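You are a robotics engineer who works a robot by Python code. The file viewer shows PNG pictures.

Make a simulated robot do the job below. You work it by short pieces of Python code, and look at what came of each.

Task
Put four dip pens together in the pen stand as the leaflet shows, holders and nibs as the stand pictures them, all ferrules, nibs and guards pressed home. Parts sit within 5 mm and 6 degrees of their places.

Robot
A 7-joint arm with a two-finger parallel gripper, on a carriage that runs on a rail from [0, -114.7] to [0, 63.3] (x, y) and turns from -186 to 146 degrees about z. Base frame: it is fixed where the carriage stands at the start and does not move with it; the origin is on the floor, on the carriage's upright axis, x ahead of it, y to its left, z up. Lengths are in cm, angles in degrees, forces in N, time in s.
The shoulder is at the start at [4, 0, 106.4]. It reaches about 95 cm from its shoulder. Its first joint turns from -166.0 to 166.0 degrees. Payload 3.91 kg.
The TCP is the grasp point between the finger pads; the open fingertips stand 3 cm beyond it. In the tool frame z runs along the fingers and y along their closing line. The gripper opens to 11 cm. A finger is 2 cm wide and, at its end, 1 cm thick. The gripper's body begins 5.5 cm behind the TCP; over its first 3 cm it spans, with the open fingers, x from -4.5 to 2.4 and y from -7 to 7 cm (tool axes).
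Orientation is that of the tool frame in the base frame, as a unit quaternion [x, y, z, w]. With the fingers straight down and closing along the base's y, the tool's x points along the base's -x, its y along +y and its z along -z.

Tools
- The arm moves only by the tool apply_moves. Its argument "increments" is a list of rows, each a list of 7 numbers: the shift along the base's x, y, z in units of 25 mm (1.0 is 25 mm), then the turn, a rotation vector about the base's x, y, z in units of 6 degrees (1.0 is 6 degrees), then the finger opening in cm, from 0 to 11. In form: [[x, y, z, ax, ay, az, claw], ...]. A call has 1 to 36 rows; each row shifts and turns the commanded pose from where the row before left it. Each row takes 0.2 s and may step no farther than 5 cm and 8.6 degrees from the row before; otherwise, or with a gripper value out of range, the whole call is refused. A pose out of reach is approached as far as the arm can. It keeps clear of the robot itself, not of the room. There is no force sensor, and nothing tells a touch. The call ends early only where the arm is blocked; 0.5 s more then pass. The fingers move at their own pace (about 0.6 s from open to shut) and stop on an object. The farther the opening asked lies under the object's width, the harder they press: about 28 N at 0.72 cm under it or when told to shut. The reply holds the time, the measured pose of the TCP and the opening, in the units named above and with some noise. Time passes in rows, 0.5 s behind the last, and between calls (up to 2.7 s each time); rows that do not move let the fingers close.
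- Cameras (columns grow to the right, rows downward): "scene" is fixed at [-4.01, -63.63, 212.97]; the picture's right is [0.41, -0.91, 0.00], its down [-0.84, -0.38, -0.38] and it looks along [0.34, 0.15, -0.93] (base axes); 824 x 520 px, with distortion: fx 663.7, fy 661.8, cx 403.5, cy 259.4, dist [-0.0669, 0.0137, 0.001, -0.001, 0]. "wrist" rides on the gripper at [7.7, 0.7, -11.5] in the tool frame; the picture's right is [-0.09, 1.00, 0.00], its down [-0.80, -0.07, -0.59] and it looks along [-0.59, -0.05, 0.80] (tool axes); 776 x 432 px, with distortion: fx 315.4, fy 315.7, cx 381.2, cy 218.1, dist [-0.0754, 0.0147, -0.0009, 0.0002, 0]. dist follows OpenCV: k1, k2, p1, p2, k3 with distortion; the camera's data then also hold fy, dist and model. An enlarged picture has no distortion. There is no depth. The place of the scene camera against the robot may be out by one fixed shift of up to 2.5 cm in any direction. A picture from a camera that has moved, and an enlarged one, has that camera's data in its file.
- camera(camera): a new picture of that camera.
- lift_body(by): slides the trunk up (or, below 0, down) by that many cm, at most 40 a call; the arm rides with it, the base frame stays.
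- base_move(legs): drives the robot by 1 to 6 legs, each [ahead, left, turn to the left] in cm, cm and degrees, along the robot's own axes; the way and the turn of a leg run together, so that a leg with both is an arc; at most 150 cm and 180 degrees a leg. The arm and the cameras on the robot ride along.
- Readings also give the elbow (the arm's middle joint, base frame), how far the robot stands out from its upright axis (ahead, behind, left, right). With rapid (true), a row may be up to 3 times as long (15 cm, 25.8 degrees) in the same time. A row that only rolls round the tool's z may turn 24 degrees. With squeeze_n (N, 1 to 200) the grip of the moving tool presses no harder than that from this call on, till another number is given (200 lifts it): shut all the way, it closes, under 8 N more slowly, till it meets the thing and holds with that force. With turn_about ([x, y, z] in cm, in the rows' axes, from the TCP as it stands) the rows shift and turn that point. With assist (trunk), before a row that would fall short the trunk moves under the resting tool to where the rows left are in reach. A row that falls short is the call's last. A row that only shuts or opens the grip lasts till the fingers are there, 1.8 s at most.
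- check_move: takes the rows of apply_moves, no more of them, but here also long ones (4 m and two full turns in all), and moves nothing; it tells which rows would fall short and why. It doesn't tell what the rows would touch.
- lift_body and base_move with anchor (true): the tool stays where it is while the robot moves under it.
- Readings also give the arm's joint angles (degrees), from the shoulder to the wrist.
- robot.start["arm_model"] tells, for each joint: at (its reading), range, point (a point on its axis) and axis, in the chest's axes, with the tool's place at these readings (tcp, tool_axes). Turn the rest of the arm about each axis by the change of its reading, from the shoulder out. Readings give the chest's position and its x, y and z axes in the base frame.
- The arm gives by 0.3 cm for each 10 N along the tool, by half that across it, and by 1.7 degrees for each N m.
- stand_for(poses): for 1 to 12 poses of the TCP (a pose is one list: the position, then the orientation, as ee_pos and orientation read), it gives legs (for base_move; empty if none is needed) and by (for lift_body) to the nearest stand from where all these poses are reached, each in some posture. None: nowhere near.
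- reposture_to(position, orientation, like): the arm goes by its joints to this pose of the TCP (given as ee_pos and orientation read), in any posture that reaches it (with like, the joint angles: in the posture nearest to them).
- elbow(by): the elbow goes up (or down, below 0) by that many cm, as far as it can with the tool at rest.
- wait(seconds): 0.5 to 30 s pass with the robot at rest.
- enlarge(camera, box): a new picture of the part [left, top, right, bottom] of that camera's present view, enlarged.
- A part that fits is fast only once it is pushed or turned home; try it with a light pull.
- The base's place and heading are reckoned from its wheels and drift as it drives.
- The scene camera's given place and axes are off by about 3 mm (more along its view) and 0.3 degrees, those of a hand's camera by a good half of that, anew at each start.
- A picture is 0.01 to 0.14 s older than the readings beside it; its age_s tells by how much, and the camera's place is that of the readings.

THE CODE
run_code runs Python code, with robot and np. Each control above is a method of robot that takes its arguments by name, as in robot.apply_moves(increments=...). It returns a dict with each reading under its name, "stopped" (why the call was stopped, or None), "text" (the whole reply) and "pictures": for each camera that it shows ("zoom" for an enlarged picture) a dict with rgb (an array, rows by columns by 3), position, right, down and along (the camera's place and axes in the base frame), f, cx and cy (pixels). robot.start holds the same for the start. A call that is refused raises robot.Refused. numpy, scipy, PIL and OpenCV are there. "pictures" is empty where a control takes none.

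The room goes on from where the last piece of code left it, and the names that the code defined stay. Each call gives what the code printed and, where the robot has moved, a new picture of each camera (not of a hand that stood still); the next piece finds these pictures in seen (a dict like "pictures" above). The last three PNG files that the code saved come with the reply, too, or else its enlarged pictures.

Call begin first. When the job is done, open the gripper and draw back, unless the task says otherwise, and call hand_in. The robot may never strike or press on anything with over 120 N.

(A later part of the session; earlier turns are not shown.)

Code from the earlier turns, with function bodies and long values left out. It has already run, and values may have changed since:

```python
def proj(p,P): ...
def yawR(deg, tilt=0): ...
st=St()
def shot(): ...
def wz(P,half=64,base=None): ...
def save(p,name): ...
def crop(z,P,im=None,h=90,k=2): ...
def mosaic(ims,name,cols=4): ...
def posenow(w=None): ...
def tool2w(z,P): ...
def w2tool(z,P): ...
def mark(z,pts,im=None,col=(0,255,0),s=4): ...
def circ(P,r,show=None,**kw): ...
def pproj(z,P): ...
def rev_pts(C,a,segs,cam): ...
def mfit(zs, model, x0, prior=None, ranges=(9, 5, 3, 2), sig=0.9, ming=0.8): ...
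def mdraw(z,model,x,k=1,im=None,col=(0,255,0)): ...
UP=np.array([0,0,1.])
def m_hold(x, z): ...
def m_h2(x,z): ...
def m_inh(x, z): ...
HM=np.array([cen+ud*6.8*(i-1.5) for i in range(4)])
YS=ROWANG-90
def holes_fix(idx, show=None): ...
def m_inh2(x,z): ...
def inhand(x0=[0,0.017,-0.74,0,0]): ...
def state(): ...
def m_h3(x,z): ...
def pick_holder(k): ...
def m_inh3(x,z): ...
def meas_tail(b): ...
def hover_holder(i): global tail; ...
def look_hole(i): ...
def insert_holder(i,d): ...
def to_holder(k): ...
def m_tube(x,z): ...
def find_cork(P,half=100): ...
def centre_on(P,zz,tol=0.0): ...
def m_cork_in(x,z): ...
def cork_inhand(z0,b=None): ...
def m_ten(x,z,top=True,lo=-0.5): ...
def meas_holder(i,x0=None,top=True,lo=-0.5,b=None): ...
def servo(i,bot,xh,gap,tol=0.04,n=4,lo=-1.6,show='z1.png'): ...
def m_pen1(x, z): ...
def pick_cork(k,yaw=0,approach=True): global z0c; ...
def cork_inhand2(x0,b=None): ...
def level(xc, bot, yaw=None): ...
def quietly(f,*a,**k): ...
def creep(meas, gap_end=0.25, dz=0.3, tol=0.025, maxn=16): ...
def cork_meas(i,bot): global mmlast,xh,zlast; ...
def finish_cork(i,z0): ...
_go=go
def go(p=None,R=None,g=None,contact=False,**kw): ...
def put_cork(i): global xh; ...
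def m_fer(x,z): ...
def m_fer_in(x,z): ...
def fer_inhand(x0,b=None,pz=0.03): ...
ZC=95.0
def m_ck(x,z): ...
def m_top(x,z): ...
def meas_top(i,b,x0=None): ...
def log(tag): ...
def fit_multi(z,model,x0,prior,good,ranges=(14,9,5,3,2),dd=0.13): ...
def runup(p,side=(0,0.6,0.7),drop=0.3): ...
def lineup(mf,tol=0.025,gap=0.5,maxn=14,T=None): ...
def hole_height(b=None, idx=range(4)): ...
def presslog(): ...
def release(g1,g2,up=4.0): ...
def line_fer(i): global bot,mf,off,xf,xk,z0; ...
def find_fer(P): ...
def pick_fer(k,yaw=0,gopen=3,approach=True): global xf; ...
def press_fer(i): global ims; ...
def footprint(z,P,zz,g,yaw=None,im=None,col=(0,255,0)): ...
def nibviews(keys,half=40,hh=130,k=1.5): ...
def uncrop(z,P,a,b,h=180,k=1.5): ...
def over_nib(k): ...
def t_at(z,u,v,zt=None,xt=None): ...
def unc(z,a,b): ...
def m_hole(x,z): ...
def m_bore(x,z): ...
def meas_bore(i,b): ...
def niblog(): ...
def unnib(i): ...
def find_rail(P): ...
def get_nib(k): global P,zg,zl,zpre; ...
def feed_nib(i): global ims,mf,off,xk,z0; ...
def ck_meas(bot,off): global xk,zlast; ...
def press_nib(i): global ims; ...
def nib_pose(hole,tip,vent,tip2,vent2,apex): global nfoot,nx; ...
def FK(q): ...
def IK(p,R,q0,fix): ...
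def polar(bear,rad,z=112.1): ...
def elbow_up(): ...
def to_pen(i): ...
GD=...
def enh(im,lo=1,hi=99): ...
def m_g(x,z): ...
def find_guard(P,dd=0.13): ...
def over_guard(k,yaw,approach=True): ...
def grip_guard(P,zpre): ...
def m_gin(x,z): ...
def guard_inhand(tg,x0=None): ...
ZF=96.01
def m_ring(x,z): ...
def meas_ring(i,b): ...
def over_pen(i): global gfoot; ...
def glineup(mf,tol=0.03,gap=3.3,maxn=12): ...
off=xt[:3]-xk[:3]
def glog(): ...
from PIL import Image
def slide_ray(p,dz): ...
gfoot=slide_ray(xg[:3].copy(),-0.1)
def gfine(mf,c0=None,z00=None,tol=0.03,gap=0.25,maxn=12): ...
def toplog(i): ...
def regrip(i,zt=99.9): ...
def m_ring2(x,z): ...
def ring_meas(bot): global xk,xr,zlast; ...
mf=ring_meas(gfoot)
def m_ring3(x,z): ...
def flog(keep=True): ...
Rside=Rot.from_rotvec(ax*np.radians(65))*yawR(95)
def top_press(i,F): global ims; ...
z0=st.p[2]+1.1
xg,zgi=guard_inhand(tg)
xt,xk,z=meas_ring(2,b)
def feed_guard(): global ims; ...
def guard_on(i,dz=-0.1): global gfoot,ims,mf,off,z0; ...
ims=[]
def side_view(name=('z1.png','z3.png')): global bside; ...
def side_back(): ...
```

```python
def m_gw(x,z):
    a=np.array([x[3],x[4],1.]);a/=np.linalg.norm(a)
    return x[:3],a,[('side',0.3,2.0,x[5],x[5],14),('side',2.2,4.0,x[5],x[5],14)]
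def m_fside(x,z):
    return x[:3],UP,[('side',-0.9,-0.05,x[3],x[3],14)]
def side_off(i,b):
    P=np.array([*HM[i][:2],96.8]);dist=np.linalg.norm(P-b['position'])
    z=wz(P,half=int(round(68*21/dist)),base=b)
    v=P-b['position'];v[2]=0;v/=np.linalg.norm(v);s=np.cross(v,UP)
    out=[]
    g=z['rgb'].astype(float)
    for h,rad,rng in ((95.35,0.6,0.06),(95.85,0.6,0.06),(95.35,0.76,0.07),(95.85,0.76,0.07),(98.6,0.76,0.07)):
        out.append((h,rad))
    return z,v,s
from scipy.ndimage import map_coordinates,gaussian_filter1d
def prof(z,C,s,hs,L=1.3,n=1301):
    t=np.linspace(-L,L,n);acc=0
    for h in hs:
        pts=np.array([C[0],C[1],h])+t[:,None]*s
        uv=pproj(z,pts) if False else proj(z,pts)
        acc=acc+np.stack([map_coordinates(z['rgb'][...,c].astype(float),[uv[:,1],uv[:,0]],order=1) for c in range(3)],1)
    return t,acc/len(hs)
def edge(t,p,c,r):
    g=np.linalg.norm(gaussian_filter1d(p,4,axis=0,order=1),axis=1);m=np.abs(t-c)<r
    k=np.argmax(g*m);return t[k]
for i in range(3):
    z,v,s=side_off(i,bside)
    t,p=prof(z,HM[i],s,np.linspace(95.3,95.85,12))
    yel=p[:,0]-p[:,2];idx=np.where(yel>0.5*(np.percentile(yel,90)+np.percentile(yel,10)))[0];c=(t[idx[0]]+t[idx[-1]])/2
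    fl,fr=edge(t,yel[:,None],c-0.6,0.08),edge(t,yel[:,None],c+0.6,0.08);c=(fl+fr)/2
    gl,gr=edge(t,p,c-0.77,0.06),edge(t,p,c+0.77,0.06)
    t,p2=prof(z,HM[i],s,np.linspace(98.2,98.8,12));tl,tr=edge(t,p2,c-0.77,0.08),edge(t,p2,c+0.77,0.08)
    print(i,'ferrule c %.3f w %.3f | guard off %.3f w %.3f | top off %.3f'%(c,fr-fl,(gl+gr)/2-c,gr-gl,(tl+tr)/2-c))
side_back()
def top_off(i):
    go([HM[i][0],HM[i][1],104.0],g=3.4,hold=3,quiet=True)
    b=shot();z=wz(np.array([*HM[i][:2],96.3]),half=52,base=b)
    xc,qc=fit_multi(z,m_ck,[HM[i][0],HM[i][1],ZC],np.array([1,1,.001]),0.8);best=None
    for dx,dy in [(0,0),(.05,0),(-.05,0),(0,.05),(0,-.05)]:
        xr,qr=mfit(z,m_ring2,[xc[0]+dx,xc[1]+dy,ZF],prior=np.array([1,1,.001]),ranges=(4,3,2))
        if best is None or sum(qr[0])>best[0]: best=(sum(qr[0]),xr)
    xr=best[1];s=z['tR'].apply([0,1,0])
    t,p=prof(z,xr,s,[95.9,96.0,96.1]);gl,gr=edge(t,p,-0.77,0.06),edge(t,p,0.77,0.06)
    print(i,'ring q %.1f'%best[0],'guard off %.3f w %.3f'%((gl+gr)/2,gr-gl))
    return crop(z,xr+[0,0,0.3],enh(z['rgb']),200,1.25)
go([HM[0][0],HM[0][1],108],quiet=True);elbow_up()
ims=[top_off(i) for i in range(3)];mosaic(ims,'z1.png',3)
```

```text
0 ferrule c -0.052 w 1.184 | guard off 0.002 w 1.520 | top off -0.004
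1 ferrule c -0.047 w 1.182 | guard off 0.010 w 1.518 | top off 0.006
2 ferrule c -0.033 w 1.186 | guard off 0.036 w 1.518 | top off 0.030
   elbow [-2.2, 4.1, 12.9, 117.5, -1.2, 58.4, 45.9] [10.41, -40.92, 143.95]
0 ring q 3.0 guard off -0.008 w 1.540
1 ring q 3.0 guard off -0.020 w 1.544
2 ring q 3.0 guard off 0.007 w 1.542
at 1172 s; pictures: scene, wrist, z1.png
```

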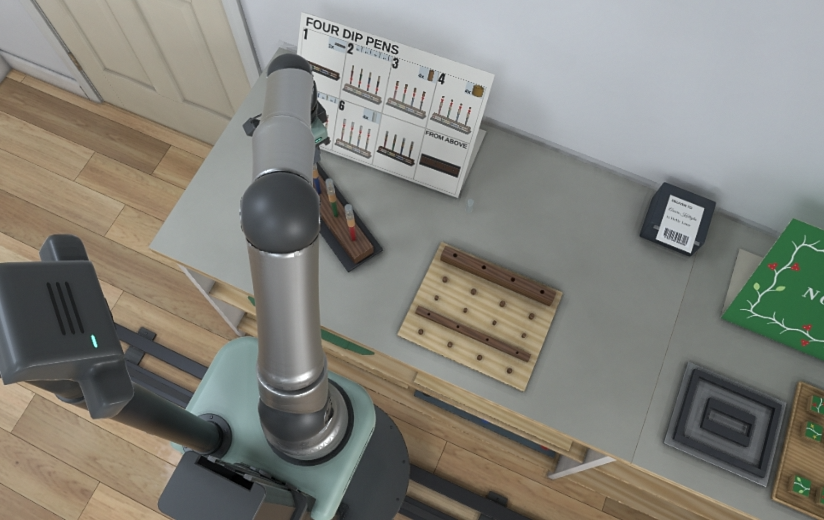

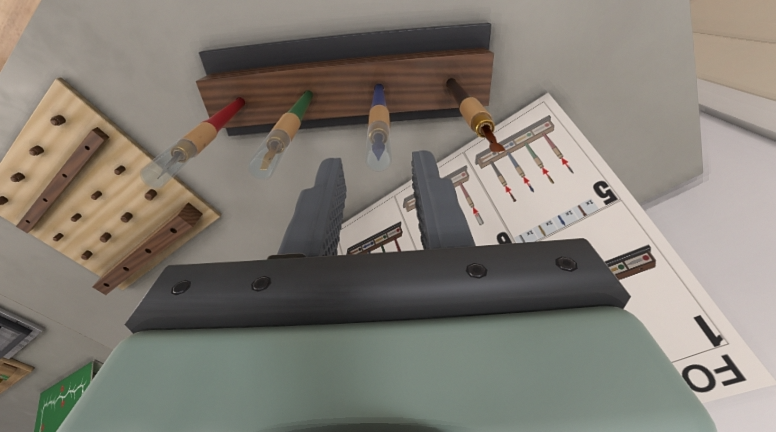

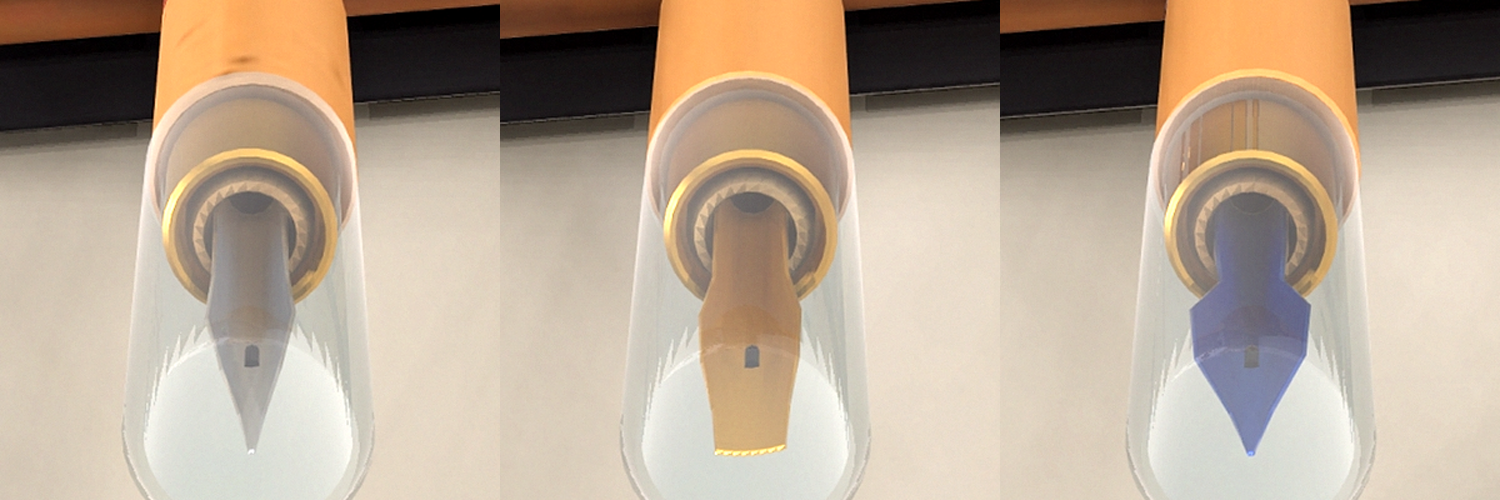

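```python
P=GD['g4']
go([st.p[0],st.p[1],108],g=3.4,quiet=True)
go([52,-50,108],yawR(0),quiet=True);elbow_up()
go([P[0]-2,P[1],100],quiet=True);go([P[0],P[1],P[2]+13],step=1.5,hold=3)
b=shot();z=wz(P+[0,0,2.3],half=64,base=b)
Image.fromarray(enh(z['rgb'])).resize((1552,864),Image.LANCZOS).save('z1.png')
zz=robot.enlarge(camera='scene',box=[400,110,560,230])['pictures']['zoom'];Image.fromarray(zz['rgb']).save('z2.png')
P1,q,z=find_guard(P)
```

```text
elbow [16.9, 17.6, 8.7, 99.6, -3.1, 63.0, -7.2] [18.65, -45.33, 141.59]
t 1178.5 pos [60.42, -51.25, 92.84] err [ 0.02 -0.08 -0.01] aerr [ 0.01  0.01 -0.01] w 3.42 stop None
guard [ 60.386 -51.01   79.85 ] [0.92, 1.0, 0.71, 0.31] tool [ 0.027  0.208 12.994]
at 1179 s; pictures: scene, wrist, z1.png, z2.png
```

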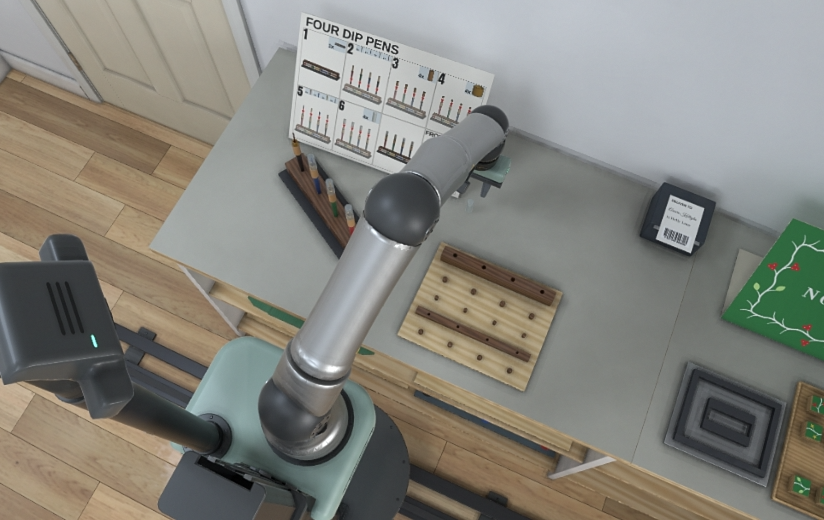

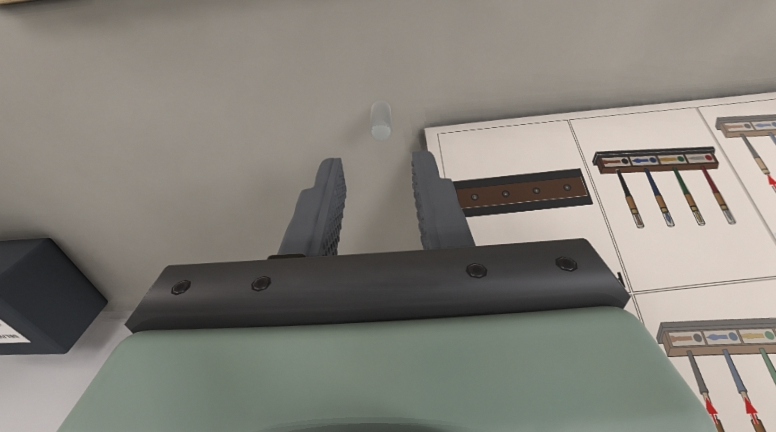

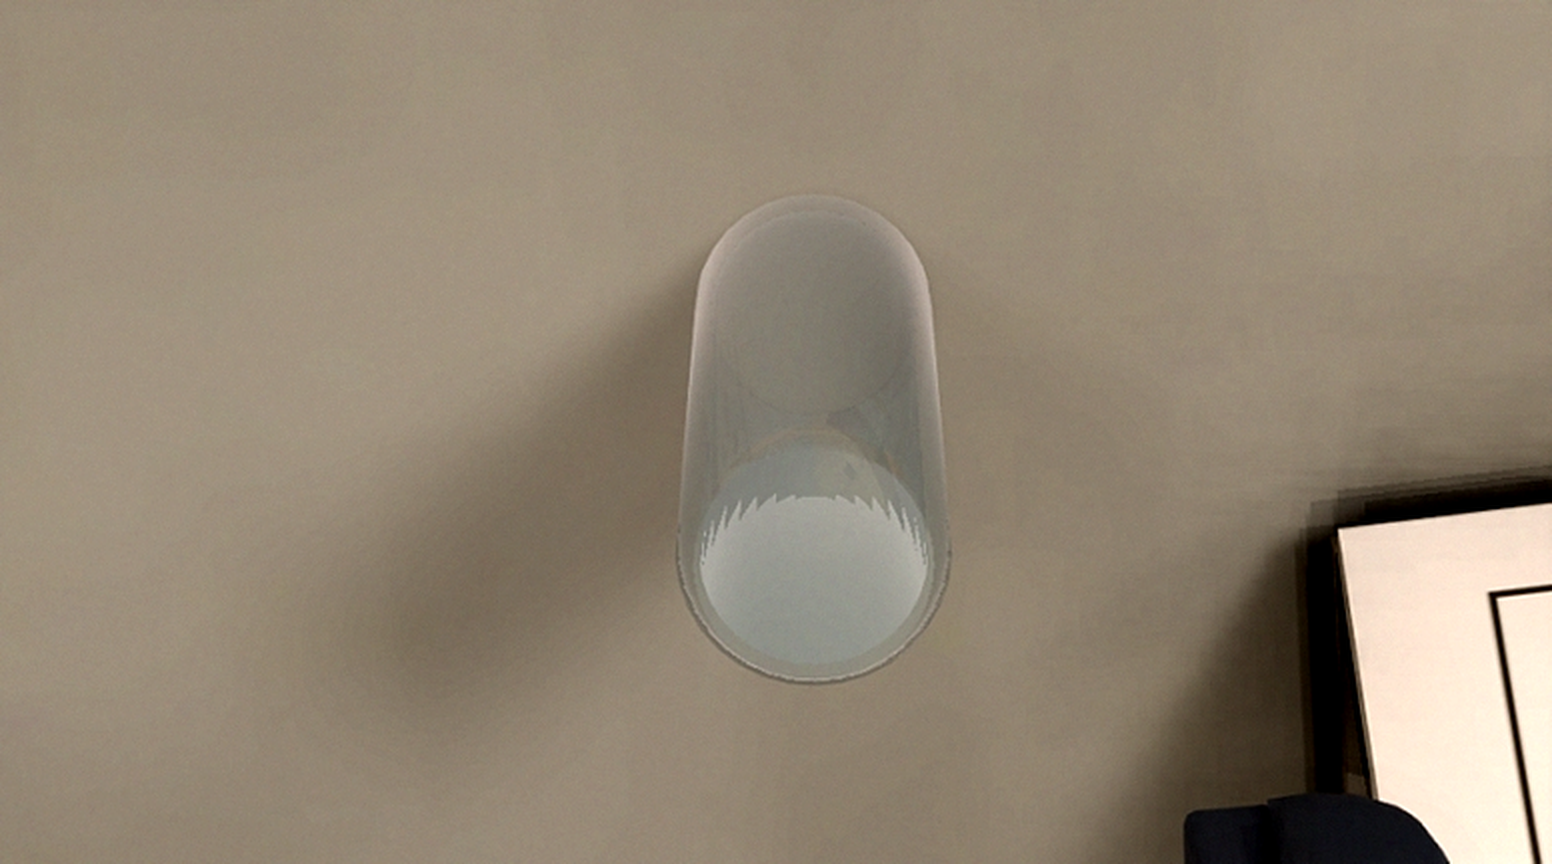

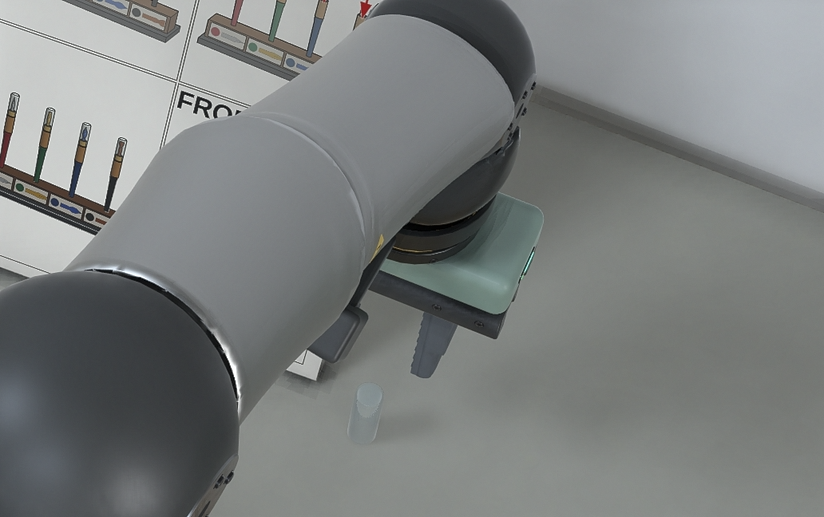

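```python
z=robot.enlarge(camera='wrist',box=[615,178,745,238])['pictures']['zoom']
Image.fromarray(np.ascontiguousarray(z['rgb'][::-1,::-1])).resize((1552,int(1552*z['rgb'].shape[0]/z['rgb'].shape[1])),Image.LANCZOS).save('z1.png')
z=robot.enlarge(camera='wrist',box=[462,165,590,220])['pictures']['zoom']
Image.fromarray(np.ascontiguousarray(z['rgb'][::-1,::-1])).resize((1552,int(1552*z['rgb'].shape[0]/z['rgb'].shape[1])),Image.LANCZOS).save('z2.png')
GD['g4']=P1
```

```text
at 1179 s; pictures: z1.png, z2.png
```

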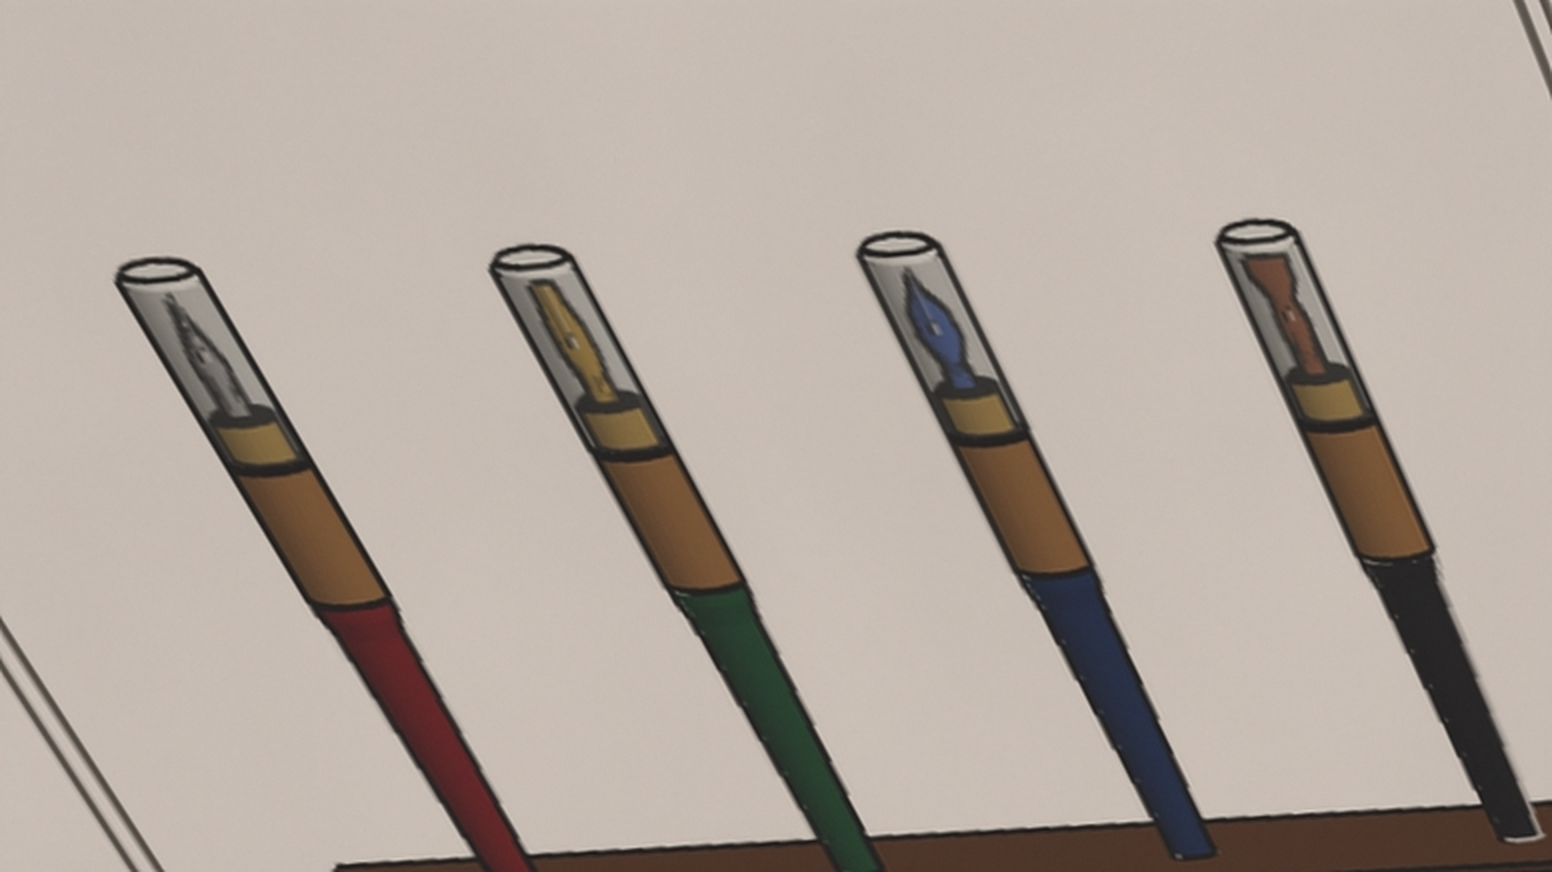

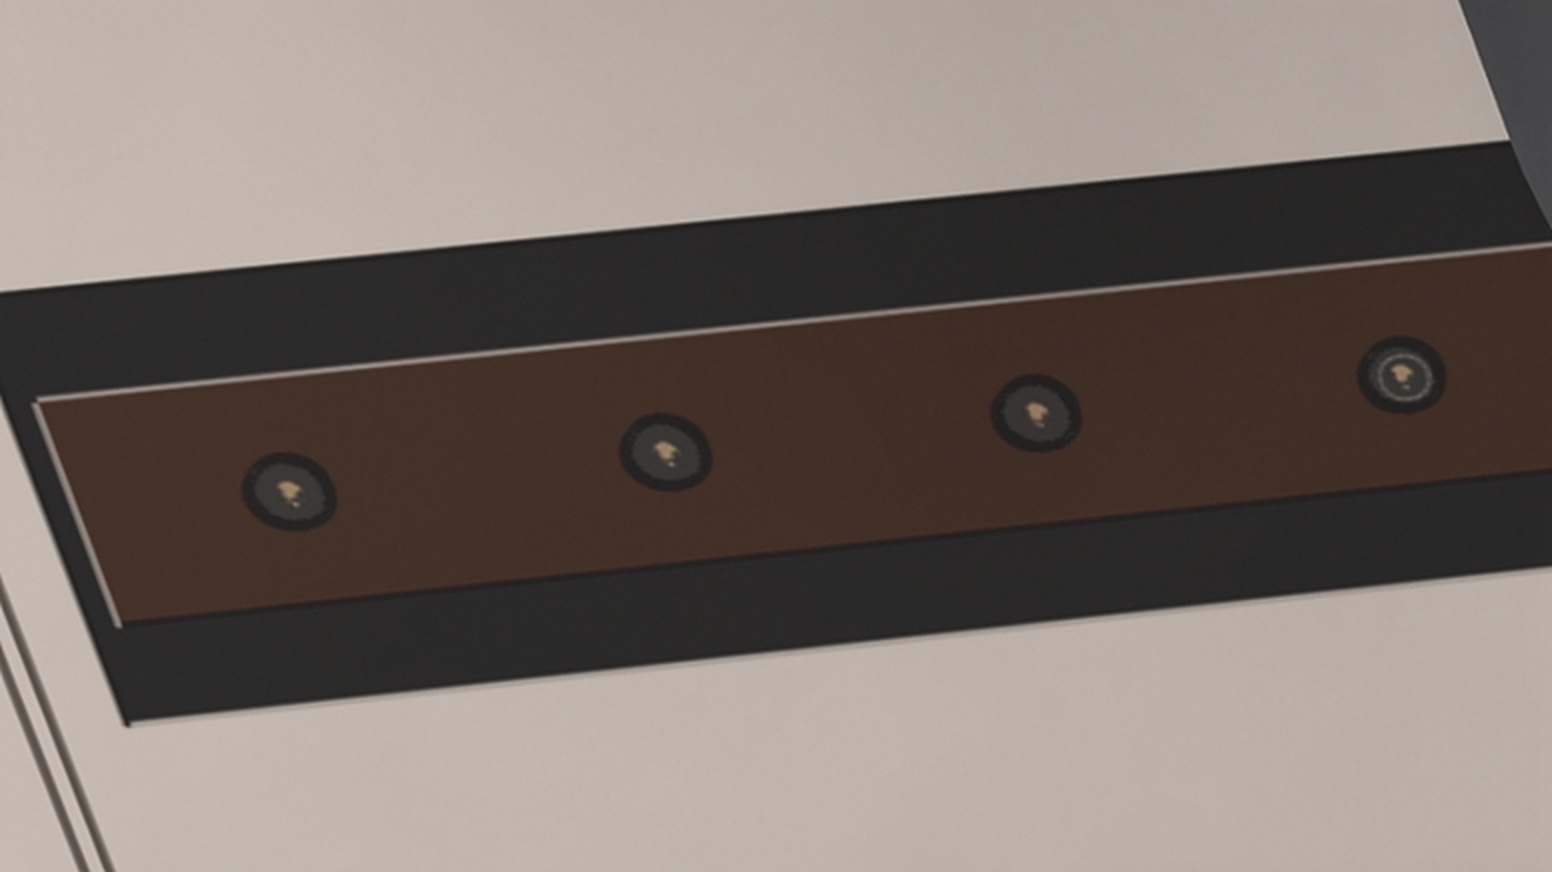

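```python
P,zpre=over_guard('g4',0,approach=False)
zz=robot.enlarge(camera='scene',box=[400,110,560,230])['pictures']['zoom'];Image.fromarray(zz['rgb']).save('z2.png')
```

```text
guard [ 60.433 -50.979  79.85 ] [0.79, 1.0, 0.83, 0.56] tool [ 0.033  0.02  10.946]
t 1181.3 pos [60.33, -51.03, 87.62] err [-0.04 -0.04 -0.03] aerr [ 0.01  0.01 -0.01] w 3.42 stop None
guard [ 60.39  -51.058  79.85 ] [0.73, 0.67, 0.54, 0.94] tool [-0.045 -0.045  7.782]
t 1183.0 pos [60.44, -51.04, 84.71] err [ 0.03 -0.   -0.14] aerr [ 0.01  0.01 -0.01] w 3.42 stop None
guard [ 60.422 -51.05   79.85 ] [0.81, 1.0, 0.21, 0.44] tool [ 0.005 -0.011  4.917]
at 1183 s; pictures: scene, wrist, z1.png, z2.png
```

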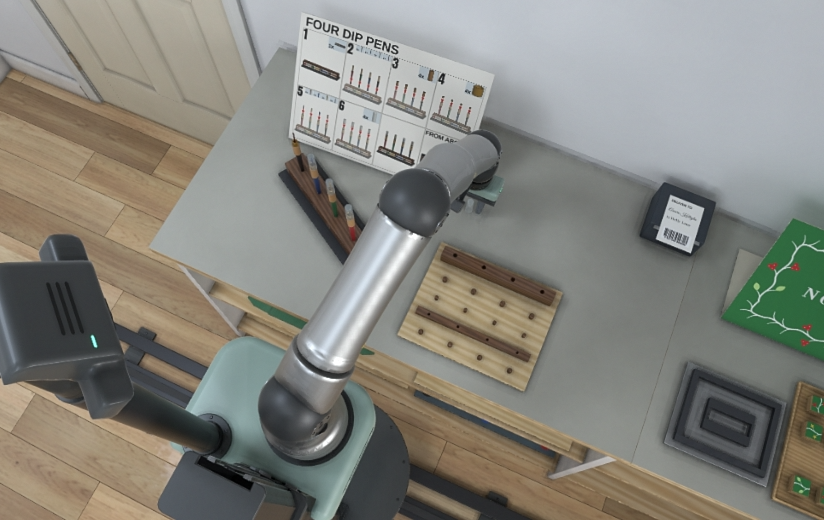

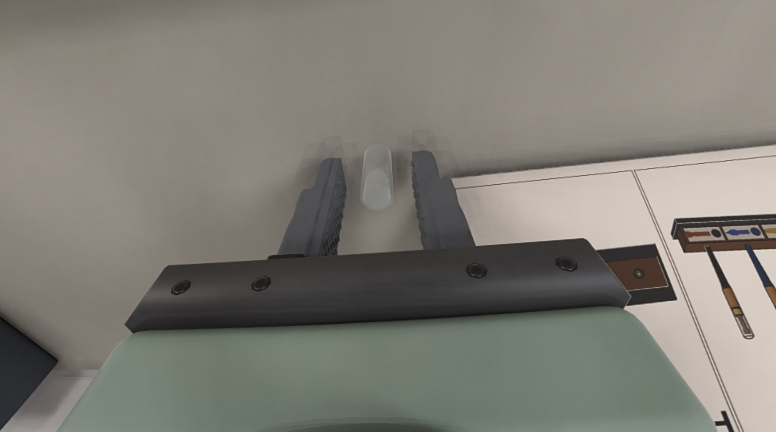

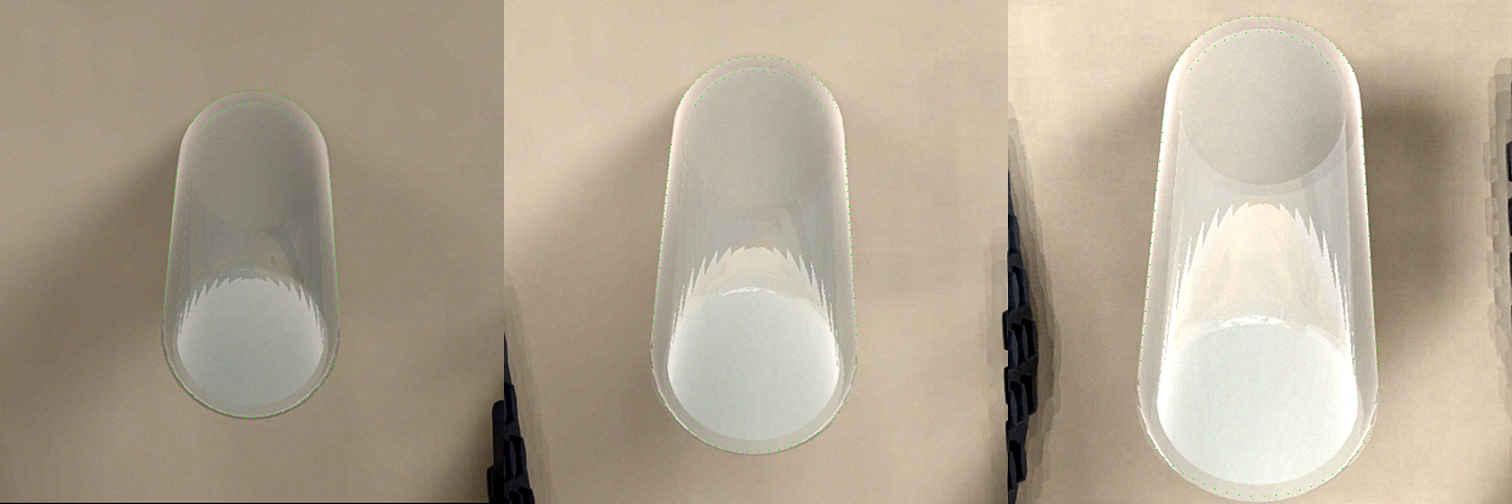

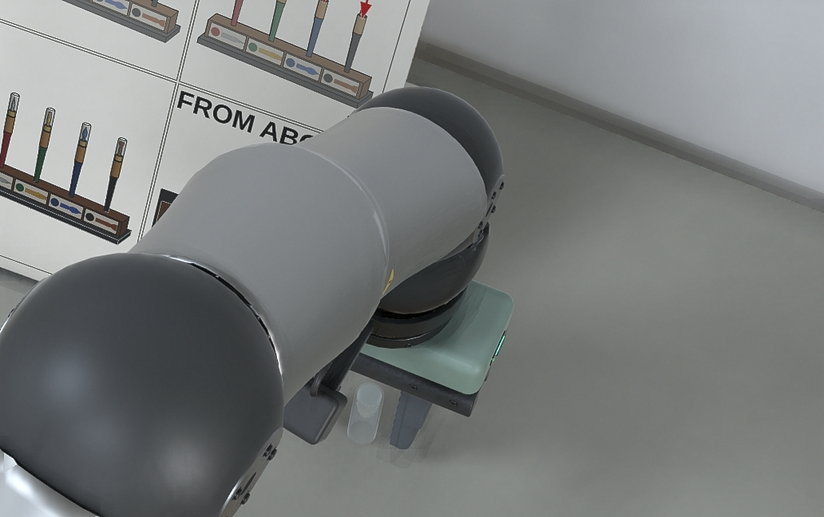

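```python
z=robot.enlarge(camera='wrist',box=[680,280,776,345])['pictures']['zoom']
Image.fromarray(np.ascontiguousarray(z['rgb'][::-1,::-1])).resize((1200,int(1200*z['rgb'].shape[0]/z['rgb'].shape[1])),Image.LANCZOS).save('z3.png')
tg=grip_guard(P,zpre);print(tg)
xg,zgi=guard_inhand(tg)
save(mdraw(zgi,m_gin,xg,2),'z1.png')
over_pen(3)
b=shot();xt,xk,z=meas_ring(3,b)
```

```text
t 1185.6 pos [60.53, -51.14, 84.8] err [ 0.11 -0.09 -0.03] aerr [ 0.  0. -0.] w 1.37 stop None
   elbow [-9.4, 0.9, 18.0, 121.3, -0.6, 57.9, 57.8] [7.89, -40.02, 144.2]
t 1191.8 pos [36.82, -25.01, 107.8] err [ 0.14 -0.01 -0.18] aerr [-0.24 -0.05  0.21] w 1.37 stop None
[ 0.005 -0.011  4.917]
 guard in hand [ 0.043  0.02   4.917  0.001 -0.006  0.762  0.654  4.211] [[1.0, 1.0, 0.95, 0.92]]
   elbow [-15.9, 28.2, 19.8, 84.9, -10.1, 68.6, 67.2] [24.32, -34.85, 138.47]
t 1195.6 pos [52.23, -14.4, 106.12] err [ 0.04  0.01 -0.01] aerr [-0.22 -0.04  0.2 ] w 1.37 stop None
 ring [ 52.136 -14.341  96.01 ] [[0.88, 1.0, 1.0, 0.7, 1.0]] cork [ 52.104 -14.306  95.   ] [1.0, 1.0, 1.0] off [ 0.032 -0.035  1.01 ]
at 1196 s; pictures: scene, wrist, z3.png, z1.png, z2.png
```

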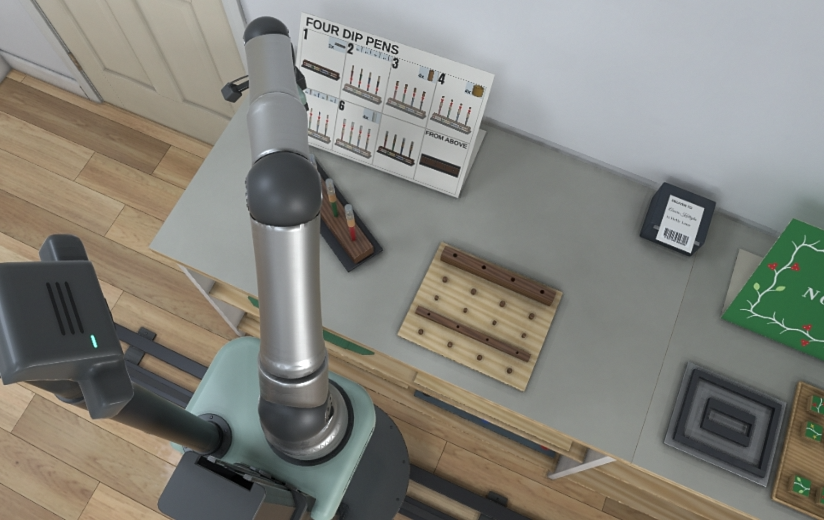

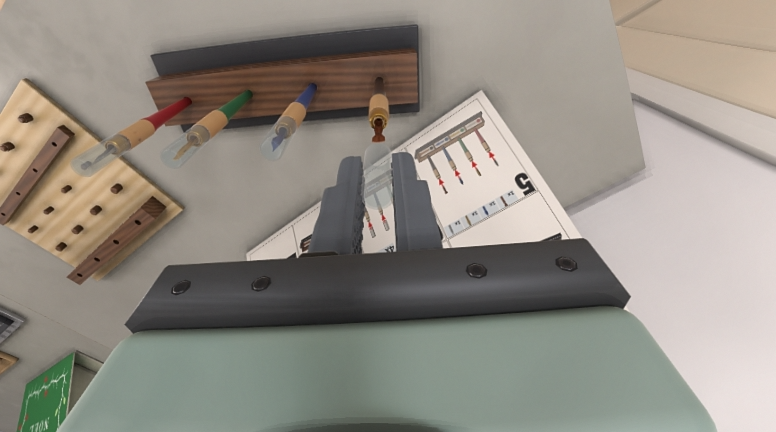

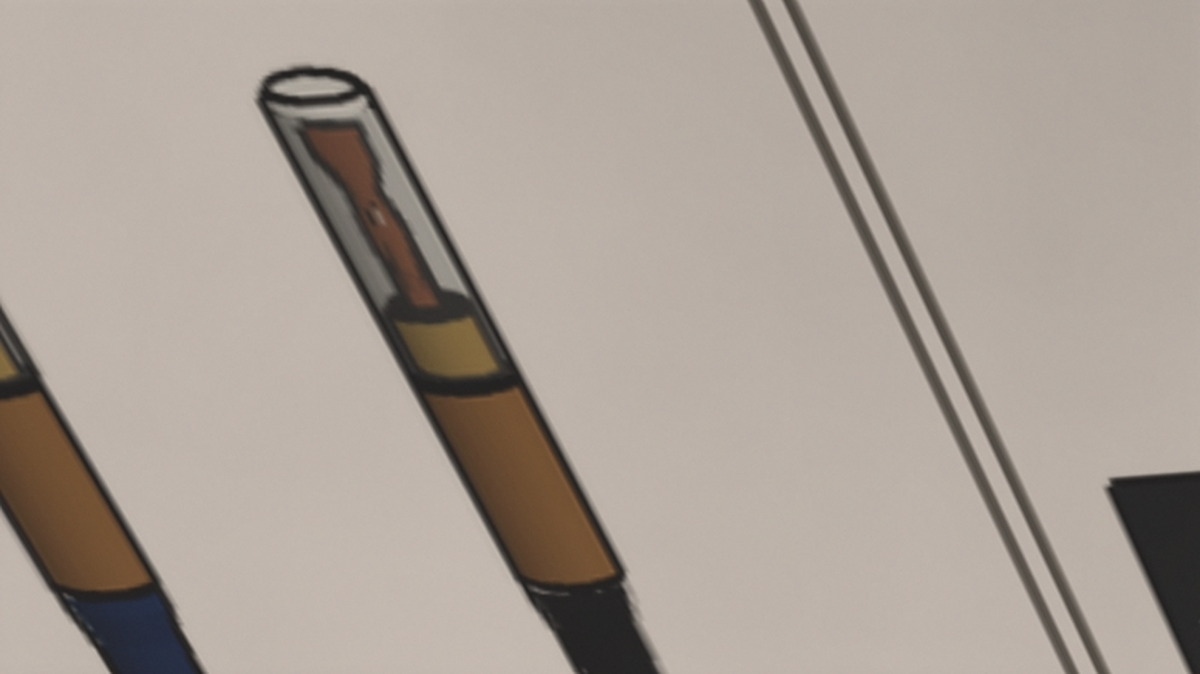

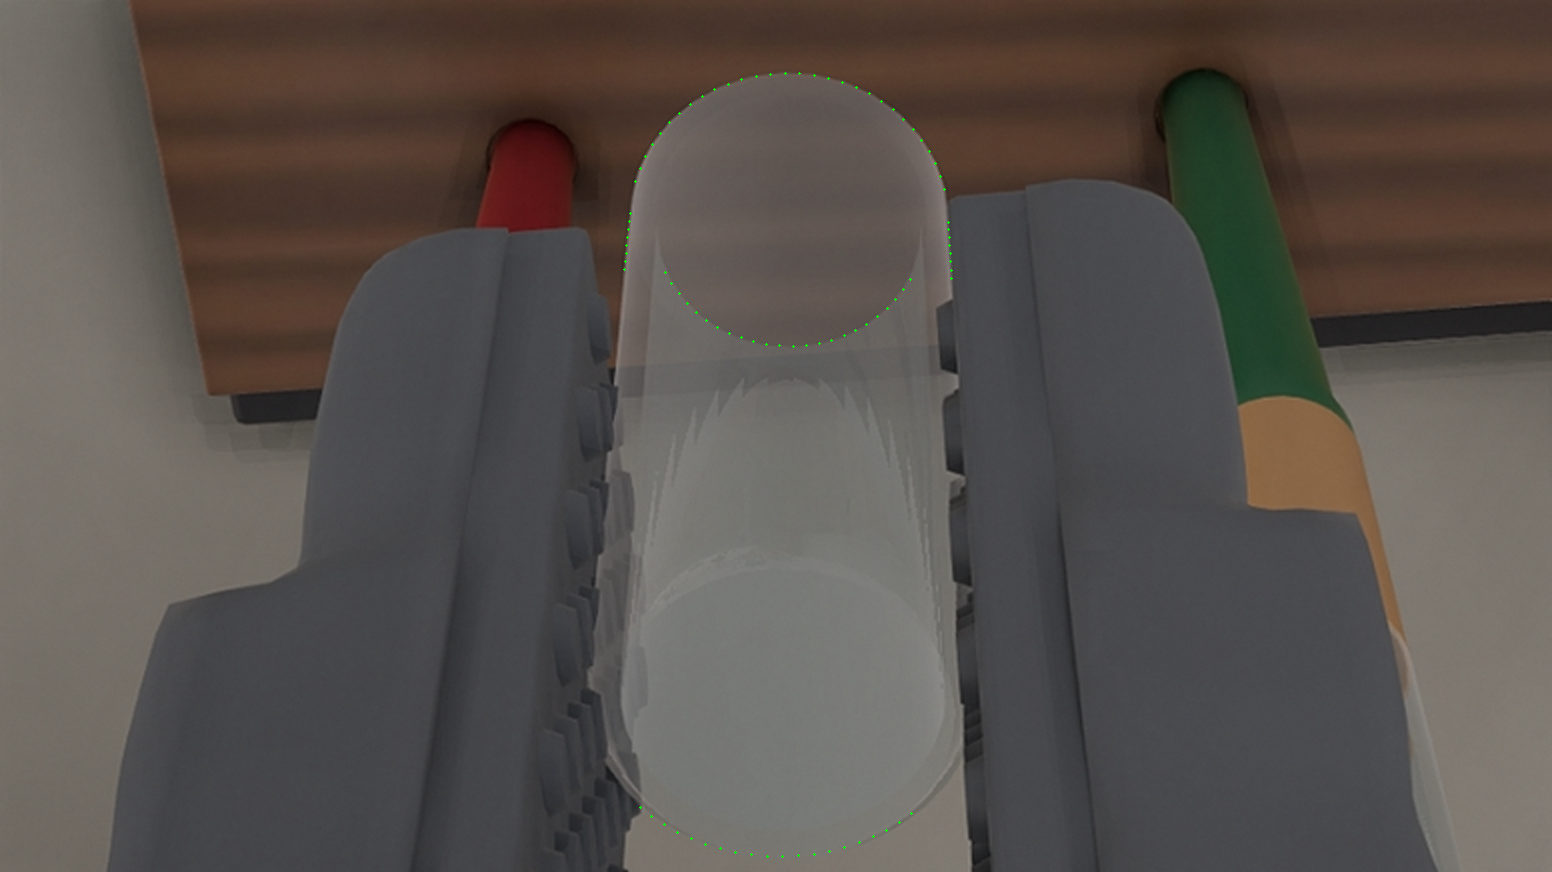

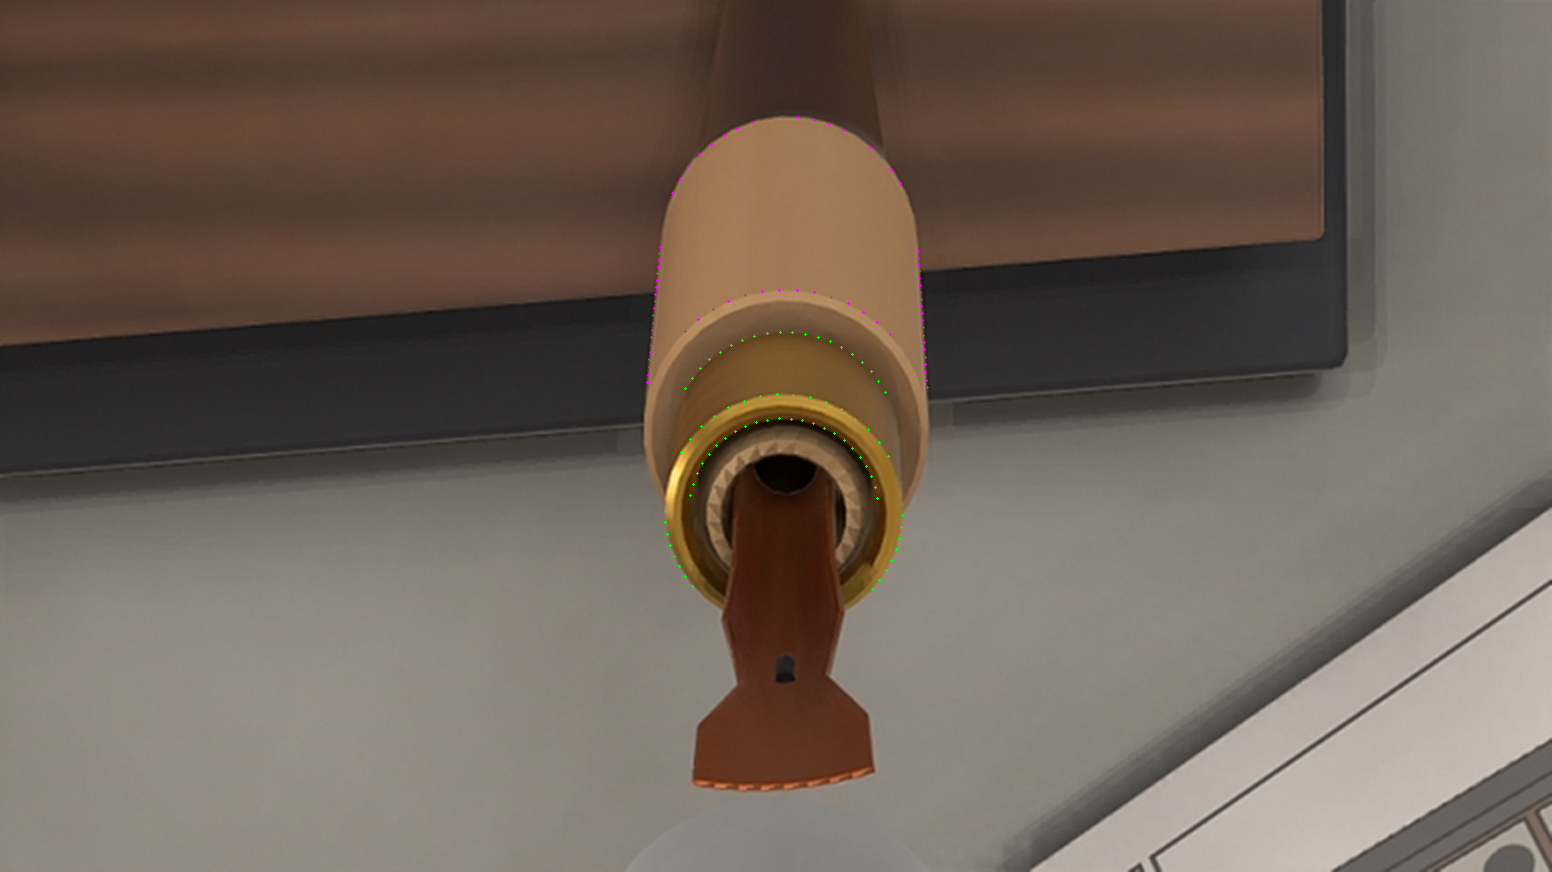

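```python
print(guard_on(3))
```

```text
try 0 [ 0.02   0.042 -3.325]
2.0 [ 0.068  0.089 -1.921]
1.0 [ 0.01   0.069 -0.943]
0.2 [ 0.038  0.035 -0.264]
   [cork [0.038 0.035] ring [0.057 0.02 ] [1. 1. 1.] ]   [cork [0.032 0.022] ring [0.037 0.015] [1. 1. 1.] ]  try 0 [ 0.037  0.015 -0.065]
   [cork [-0.015 -0.003] ring [-0.007 -0.013] [1. 1. 1.] ]  try 1 [-0.007 -0.013 -0.117]
100.84915992546341 [ 52.258 -14.374 101.021]
cmd depth -0.17  meas lag -0.14  seen lag -0.03  w 1.37
cmd depth 0.20  meas lag -0.07  seen lag 0.01  w 1.37
cmd depth 0.55  meas lag 0.05  seen lag 0.09  w 1.37
False
at 1212 s; pictures: scene, wrist, z1.png
```

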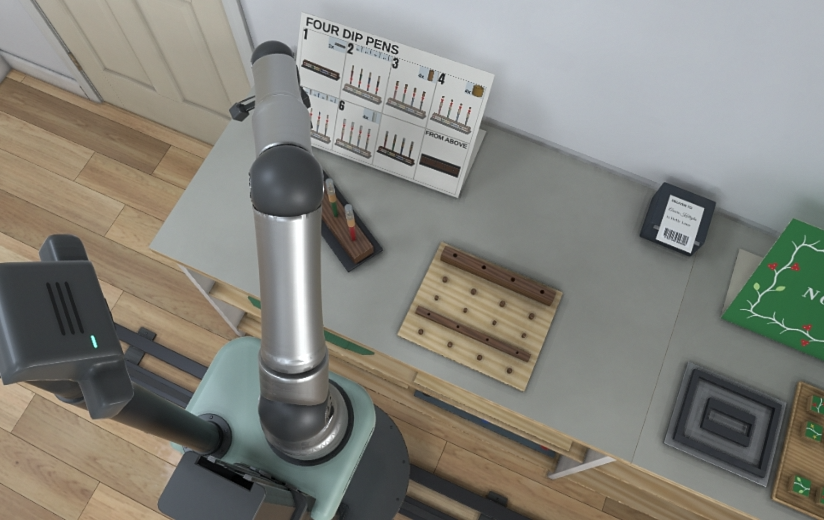

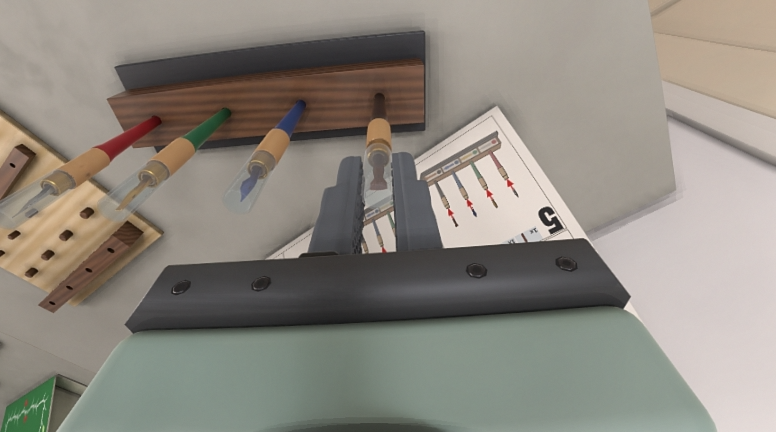

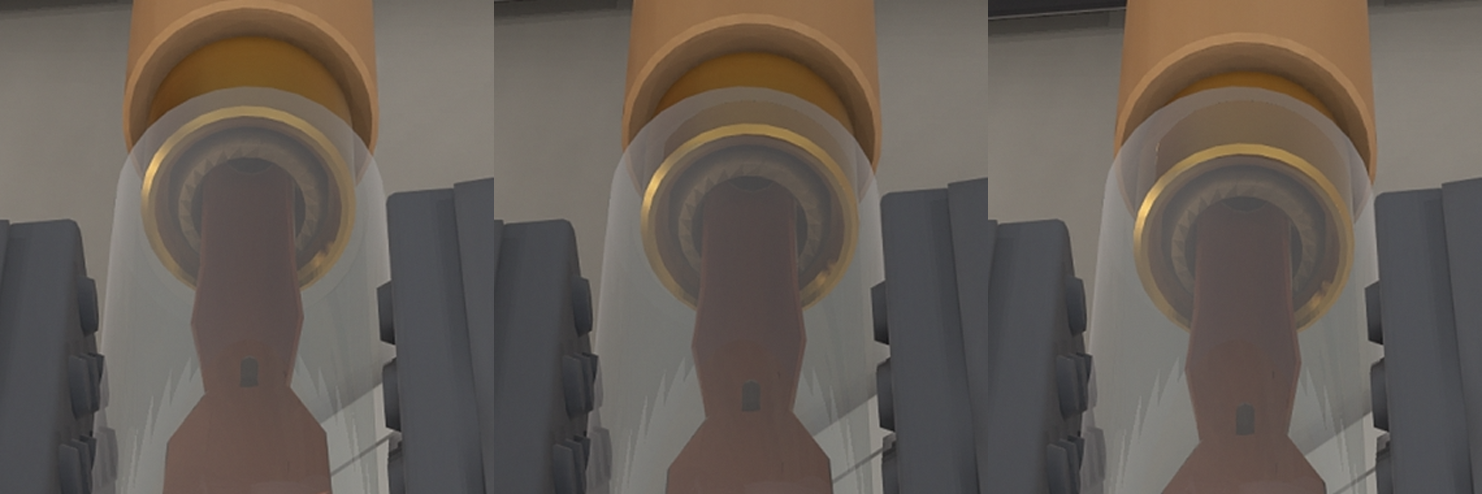

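```python
ims=[]
for dep in (0.8,0.95):
    _go([st.p[0],st.p[1],z0-dep],step=0.12,hold=1,quiet=True);flog(False)
for dep in (1.1,1.2,1.35,1.5,1.75):
    _go([st.p[0],st.p[1],z0-dep],step=0.1,hold=4,quiet=True);flog()
    _go([st.p[0],st.p[1],z0-0.65],step=0.1,hold=2,quiet=True);flog();print()
mosaic(ims,'z1.png',4)
```

```text
cmd 0.80  seen depth 0.75 lag 0.05 (0.07) | ring: app.depth 0.68  y 0.032 q 2.6
cmd 0.95  seen depth 0.91 lag 0.04 (-0.08) | ring: app.depth 0.85  y 0.033 q 3.0
cmd 1.10  seen depth 0.98 lag 0.12 (0.06) | ring: app.depth 0.89  y 0.032 q 2.5
cmd 0.65  seen depth 0.70 lag -0.05 (-0.21) | ring: app.depth 0.89  y 0.034 q 2.9

cmd 1.20  seen depth 1.00 lag 0.20 (0.11) | ring: app.depth 0.91  y 0.036 q 2.9
cmd 0.65  seen depth 0.70 lag -0.05 (-0.13) | ring: app.depth 0.89  y 0.034 q 2.7

cmd 1.35  seen depth 1.04 lag 0.31 (0.30) | ring: app.depth 1.07  y 0.029 q 1.1
cmd 0.65  seen depth 0.71 lag -0.06 (0.01) | ring: app.depth 0.69  y 0.006 q 3.0

cmd 1.50  seen depth 1.08 lag 0.42 (0.43) | ring: app.depth 0.94  y 0.038 q 3.0
cmd 0.65  seen depth 0.63 lag 0.02 (-0.08) | ring: app.depth 0.62  y 0.056 q 3.0

cmd 1.75  seen depth 1.20 lag 0.55 (0.52) | ring: app.depth 1.07  y -0.003 q 1.3
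cmd 0.65  seen depth 0.67 lag -0.02 (-0.06) | ring: app.depth 0.64  y 0.044 q 2.9
at 1235 s; pictures: scene, wrist, z1.png
```

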